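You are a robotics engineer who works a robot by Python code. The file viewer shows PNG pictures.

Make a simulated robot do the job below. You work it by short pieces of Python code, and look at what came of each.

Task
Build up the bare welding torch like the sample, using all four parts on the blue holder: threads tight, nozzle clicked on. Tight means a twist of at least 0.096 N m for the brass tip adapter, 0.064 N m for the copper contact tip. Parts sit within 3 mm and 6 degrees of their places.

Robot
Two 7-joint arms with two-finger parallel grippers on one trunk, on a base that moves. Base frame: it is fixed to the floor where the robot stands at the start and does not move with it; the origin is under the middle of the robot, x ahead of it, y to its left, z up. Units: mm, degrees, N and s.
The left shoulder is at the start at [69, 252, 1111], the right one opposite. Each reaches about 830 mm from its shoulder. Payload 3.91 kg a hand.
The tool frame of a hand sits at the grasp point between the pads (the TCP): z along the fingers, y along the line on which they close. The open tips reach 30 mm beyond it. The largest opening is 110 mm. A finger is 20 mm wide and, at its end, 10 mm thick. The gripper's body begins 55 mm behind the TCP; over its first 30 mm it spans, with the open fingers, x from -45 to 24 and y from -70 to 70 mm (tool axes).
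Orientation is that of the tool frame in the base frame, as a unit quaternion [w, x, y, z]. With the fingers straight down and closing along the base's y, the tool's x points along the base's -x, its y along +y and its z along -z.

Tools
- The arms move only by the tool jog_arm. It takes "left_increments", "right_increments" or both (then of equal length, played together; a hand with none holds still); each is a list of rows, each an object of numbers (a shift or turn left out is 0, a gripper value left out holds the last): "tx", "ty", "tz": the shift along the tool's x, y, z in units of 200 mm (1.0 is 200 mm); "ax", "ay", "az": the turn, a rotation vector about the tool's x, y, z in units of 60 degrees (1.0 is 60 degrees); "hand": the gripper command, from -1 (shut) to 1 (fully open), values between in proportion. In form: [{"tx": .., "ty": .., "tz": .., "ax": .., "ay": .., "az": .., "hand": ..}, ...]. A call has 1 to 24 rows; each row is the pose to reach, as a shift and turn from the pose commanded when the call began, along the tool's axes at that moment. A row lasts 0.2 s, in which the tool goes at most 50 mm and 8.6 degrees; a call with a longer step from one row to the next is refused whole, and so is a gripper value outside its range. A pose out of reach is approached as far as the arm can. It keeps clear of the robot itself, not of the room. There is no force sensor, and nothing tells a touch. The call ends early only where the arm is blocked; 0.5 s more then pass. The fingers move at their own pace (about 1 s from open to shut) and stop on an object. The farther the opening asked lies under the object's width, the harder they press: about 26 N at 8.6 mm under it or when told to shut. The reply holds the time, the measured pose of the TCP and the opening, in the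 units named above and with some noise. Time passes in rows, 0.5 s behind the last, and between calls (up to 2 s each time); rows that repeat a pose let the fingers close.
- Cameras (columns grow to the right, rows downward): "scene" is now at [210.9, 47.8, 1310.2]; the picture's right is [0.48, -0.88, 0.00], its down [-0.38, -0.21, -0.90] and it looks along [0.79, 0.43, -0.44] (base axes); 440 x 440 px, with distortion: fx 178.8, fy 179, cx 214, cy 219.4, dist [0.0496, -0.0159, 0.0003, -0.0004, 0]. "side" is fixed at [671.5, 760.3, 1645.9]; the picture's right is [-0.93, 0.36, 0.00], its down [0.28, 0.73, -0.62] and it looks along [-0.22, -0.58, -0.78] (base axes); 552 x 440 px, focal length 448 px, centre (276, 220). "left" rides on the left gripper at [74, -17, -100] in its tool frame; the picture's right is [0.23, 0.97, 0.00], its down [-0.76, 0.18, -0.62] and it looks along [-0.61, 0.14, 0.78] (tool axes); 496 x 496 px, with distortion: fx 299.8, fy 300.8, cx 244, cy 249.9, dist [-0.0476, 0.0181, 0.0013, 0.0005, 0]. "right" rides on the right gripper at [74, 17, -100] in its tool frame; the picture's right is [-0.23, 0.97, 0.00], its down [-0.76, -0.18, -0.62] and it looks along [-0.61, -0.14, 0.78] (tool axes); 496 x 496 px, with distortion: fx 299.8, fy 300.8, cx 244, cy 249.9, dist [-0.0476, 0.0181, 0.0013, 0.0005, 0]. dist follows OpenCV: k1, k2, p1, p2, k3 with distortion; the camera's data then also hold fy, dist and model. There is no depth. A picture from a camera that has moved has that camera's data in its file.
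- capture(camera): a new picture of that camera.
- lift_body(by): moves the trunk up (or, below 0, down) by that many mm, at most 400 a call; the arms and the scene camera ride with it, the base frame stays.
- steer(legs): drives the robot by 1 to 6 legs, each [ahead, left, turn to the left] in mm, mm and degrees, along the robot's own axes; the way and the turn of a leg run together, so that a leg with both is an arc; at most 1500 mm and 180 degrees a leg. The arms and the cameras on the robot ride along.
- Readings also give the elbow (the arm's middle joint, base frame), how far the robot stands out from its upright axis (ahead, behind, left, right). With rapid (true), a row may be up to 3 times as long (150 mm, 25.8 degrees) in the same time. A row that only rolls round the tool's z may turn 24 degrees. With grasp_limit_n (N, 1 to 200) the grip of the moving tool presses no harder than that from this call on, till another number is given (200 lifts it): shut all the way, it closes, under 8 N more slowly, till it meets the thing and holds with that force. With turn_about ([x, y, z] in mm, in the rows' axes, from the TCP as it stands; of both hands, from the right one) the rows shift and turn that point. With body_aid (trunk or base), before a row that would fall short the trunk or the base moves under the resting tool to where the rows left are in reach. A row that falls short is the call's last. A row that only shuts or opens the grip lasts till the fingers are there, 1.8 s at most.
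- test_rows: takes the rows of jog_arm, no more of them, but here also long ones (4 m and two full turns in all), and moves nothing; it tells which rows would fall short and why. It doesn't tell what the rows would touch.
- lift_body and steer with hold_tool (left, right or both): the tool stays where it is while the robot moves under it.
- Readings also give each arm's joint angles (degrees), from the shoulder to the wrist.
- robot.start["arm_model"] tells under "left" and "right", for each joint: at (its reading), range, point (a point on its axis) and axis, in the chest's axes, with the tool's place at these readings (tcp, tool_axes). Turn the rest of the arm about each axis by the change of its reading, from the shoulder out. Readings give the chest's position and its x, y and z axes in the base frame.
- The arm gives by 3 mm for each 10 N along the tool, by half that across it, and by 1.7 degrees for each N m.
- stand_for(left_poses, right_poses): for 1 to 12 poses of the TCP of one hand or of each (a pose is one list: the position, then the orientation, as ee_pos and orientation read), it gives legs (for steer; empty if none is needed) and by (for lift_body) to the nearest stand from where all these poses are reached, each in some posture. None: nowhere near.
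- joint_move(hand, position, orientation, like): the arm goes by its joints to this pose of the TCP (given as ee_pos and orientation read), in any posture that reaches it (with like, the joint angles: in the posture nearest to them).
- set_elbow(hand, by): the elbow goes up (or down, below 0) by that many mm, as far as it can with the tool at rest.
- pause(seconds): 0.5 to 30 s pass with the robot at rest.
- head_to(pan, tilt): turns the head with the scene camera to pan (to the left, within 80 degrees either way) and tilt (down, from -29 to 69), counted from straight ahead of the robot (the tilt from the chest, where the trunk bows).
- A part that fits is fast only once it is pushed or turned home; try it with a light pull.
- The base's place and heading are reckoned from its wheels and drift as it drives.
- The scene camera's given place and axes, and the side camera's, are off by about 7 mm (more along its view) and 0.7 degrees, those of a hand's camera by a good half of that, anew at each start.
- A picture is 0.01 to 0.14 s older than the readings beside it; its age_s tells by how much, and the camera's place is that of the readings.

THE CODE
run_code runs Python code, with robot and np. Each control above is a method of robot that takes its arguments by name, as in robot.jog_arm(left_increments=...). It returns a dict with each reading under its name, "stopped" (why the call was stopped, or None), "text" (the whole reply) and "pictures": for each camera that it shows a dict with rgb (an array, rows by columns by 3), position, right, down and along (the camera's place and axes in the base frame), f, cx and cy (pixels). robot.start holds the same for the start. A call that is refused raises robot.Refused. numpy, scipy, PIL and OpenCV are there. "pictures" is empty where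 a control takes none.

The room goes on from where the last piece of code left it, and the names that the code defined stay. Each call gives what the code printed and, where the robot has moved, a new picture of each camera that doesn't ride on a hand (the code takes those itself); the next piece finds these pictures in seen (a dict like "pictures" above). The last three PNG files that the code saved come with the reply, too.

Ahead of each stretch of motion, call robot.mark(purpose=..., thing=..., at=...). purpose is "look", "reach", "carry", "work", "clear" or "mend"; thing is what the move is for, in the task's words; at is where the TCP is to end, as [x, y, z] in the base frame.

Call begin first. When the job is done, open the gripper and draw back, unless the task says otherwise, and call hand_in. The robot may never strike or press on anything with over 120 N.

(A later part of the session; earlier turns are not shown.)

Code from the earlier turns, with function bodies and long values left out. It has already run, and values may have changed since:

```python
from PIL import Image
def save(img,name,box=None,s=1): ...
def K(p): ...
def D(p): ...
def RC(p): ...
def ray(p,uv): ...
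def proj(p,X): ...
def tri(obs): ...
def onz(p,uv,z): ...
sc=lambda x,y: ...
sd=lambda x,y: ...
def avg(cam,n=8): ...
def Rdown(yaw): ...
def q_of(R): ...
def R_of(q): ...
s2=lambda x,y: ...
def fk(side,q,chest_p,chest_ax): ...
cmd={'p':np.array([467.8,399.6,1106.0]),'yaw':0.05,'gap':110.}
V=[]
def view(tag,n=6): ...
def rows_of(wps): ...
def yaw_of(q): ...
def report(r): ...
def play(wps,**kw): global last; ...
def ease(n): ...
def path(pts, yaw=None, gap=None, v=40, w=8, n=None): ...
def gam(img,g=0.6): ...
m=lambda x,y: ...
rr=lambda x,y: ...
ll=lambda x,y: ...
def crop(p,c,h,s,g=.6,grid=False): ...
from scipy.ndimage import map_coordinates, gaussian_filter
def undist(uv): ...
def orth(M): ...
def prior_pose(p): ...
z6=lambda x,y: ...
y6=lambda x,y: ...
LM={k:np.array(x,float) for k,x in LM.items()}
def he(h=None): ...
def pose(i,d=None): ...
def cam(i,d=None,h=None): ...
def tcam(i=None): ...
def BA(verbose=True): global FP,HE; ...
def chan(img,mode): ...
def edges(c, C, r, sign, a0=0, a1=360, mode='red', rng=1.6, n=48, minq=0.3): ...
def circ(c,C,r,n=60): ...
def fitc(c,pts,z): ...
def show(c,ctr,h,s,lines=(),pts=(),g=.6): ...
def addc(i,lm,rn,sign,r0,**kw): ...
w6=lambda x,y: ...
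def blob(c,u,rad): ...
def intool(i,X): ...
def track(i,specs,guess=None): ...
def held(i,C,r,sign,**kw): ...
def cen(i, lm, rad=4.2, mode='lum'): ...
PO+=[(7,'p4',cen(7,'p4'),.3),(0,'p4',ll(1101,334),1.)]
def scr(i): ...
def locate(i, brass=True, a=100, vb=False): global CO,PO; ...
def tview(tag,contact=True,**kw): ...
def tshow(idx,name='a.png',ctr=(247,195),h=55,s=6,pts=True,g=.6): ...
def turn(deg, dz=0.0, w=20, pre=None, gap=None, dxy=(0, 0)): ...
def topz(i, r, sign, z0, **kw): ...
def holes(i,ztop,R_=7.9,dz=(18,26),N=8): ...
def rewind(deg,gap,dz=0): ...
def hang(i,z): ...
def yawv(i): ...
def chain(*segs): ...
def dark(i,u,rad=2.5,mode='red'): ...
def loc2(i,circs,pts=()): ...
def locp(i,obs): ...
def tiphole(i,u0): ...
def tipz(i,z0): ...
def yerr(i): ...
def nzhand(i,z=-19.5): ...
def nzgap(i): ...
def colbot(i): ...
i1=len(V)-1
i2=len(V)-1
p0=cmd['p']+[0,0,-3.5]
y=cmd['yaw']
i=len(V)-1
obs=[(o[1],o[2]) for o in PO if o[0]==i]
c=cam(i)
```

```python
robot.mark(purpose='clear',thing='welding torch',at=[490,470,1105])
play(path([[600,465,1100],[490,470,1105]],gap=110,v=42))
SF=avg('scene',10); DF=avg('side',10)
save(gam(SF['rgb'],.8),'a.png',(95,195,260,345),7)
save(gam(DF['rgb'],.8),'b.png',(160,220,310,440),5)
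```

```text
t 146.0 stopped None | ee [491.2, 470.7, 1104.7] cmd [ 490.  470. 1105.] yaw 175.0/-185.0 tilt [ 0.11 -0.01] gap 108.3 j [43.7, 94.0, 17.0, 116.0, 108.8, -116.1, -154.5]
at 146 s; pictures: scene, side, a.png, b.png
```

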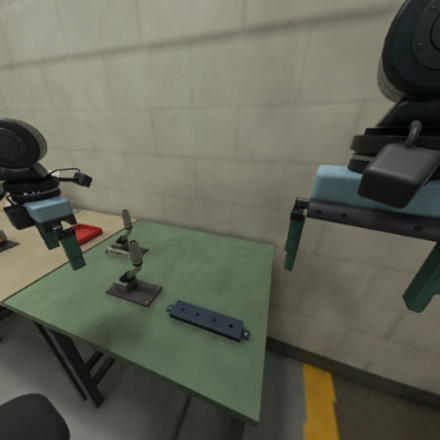

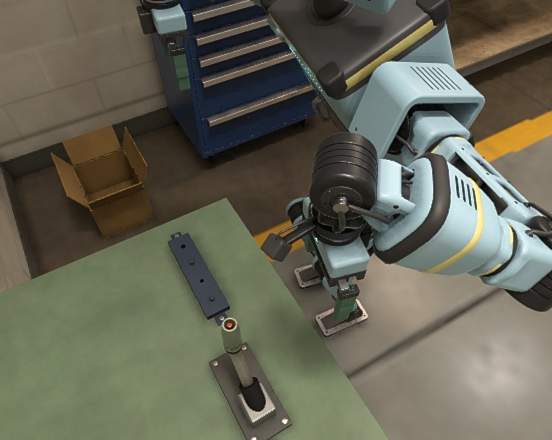

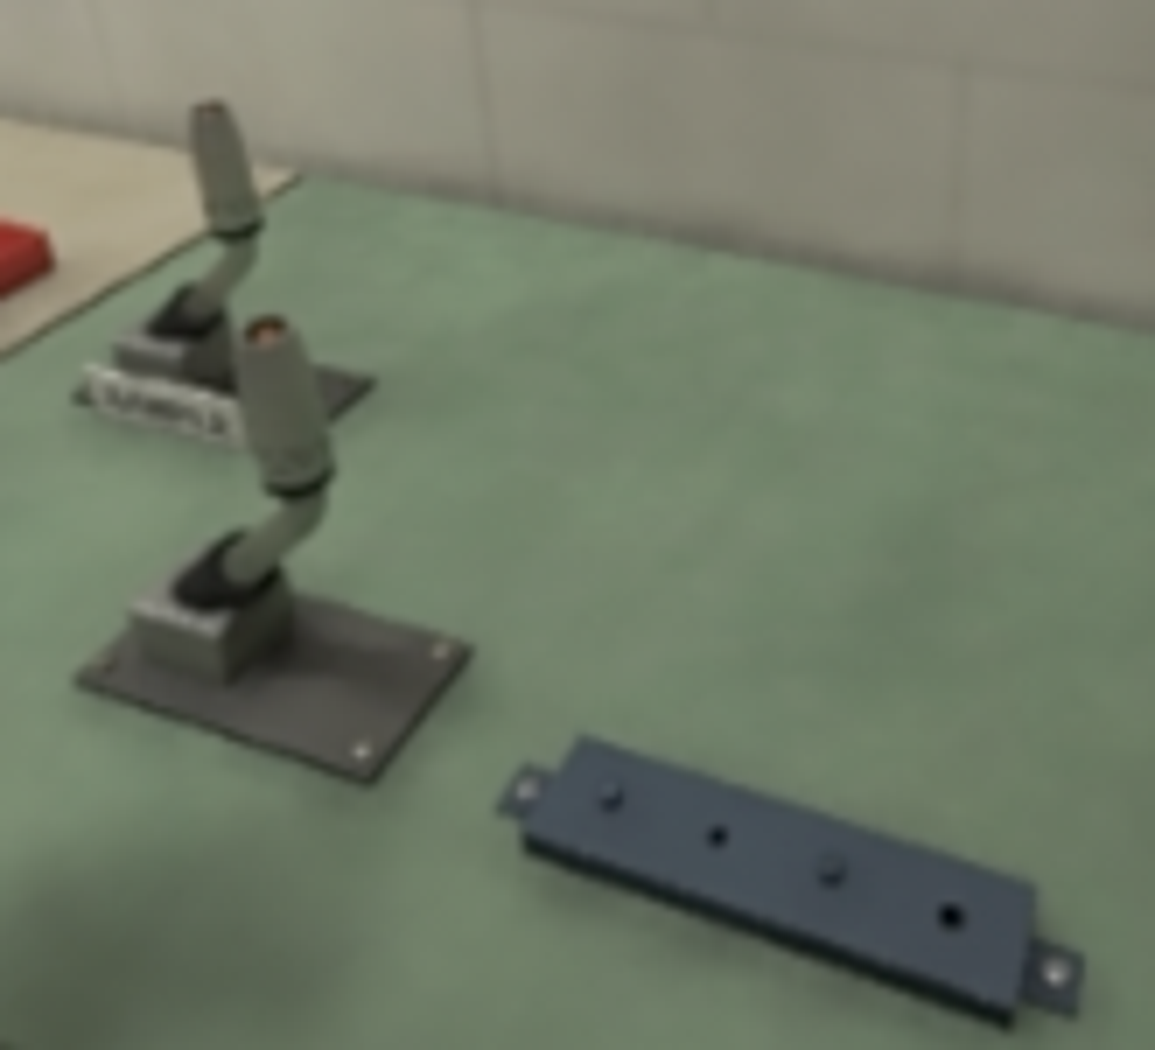

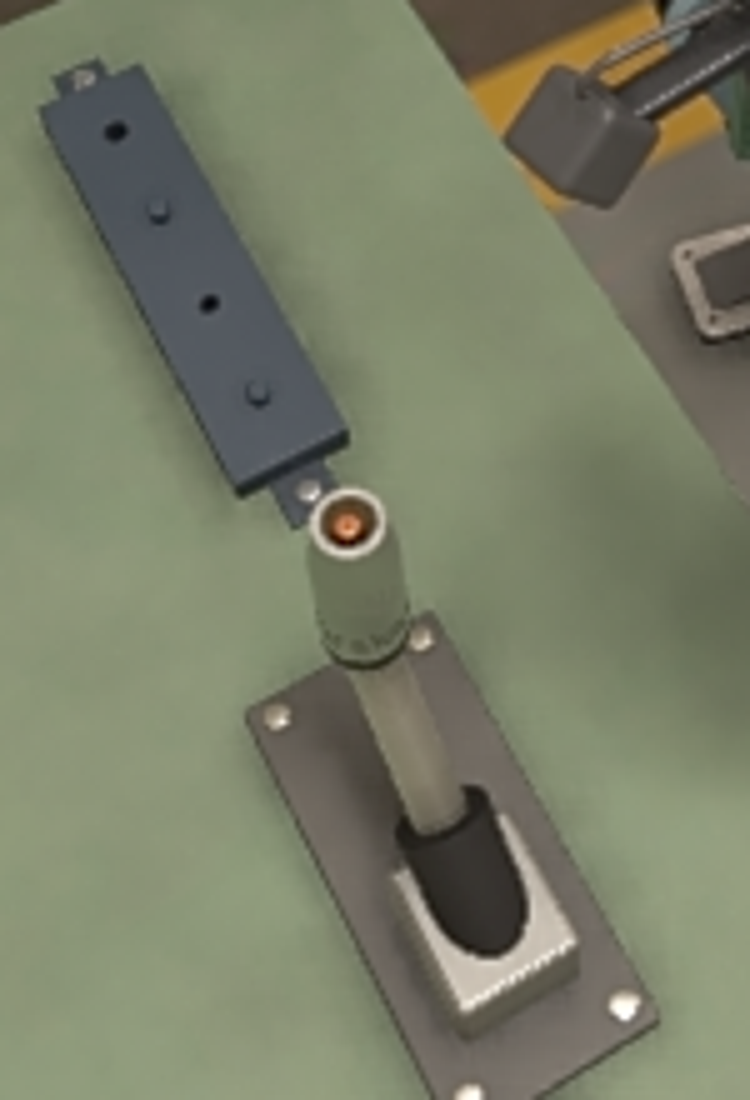

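Request:
hand_in()

```text
Handed in.
```

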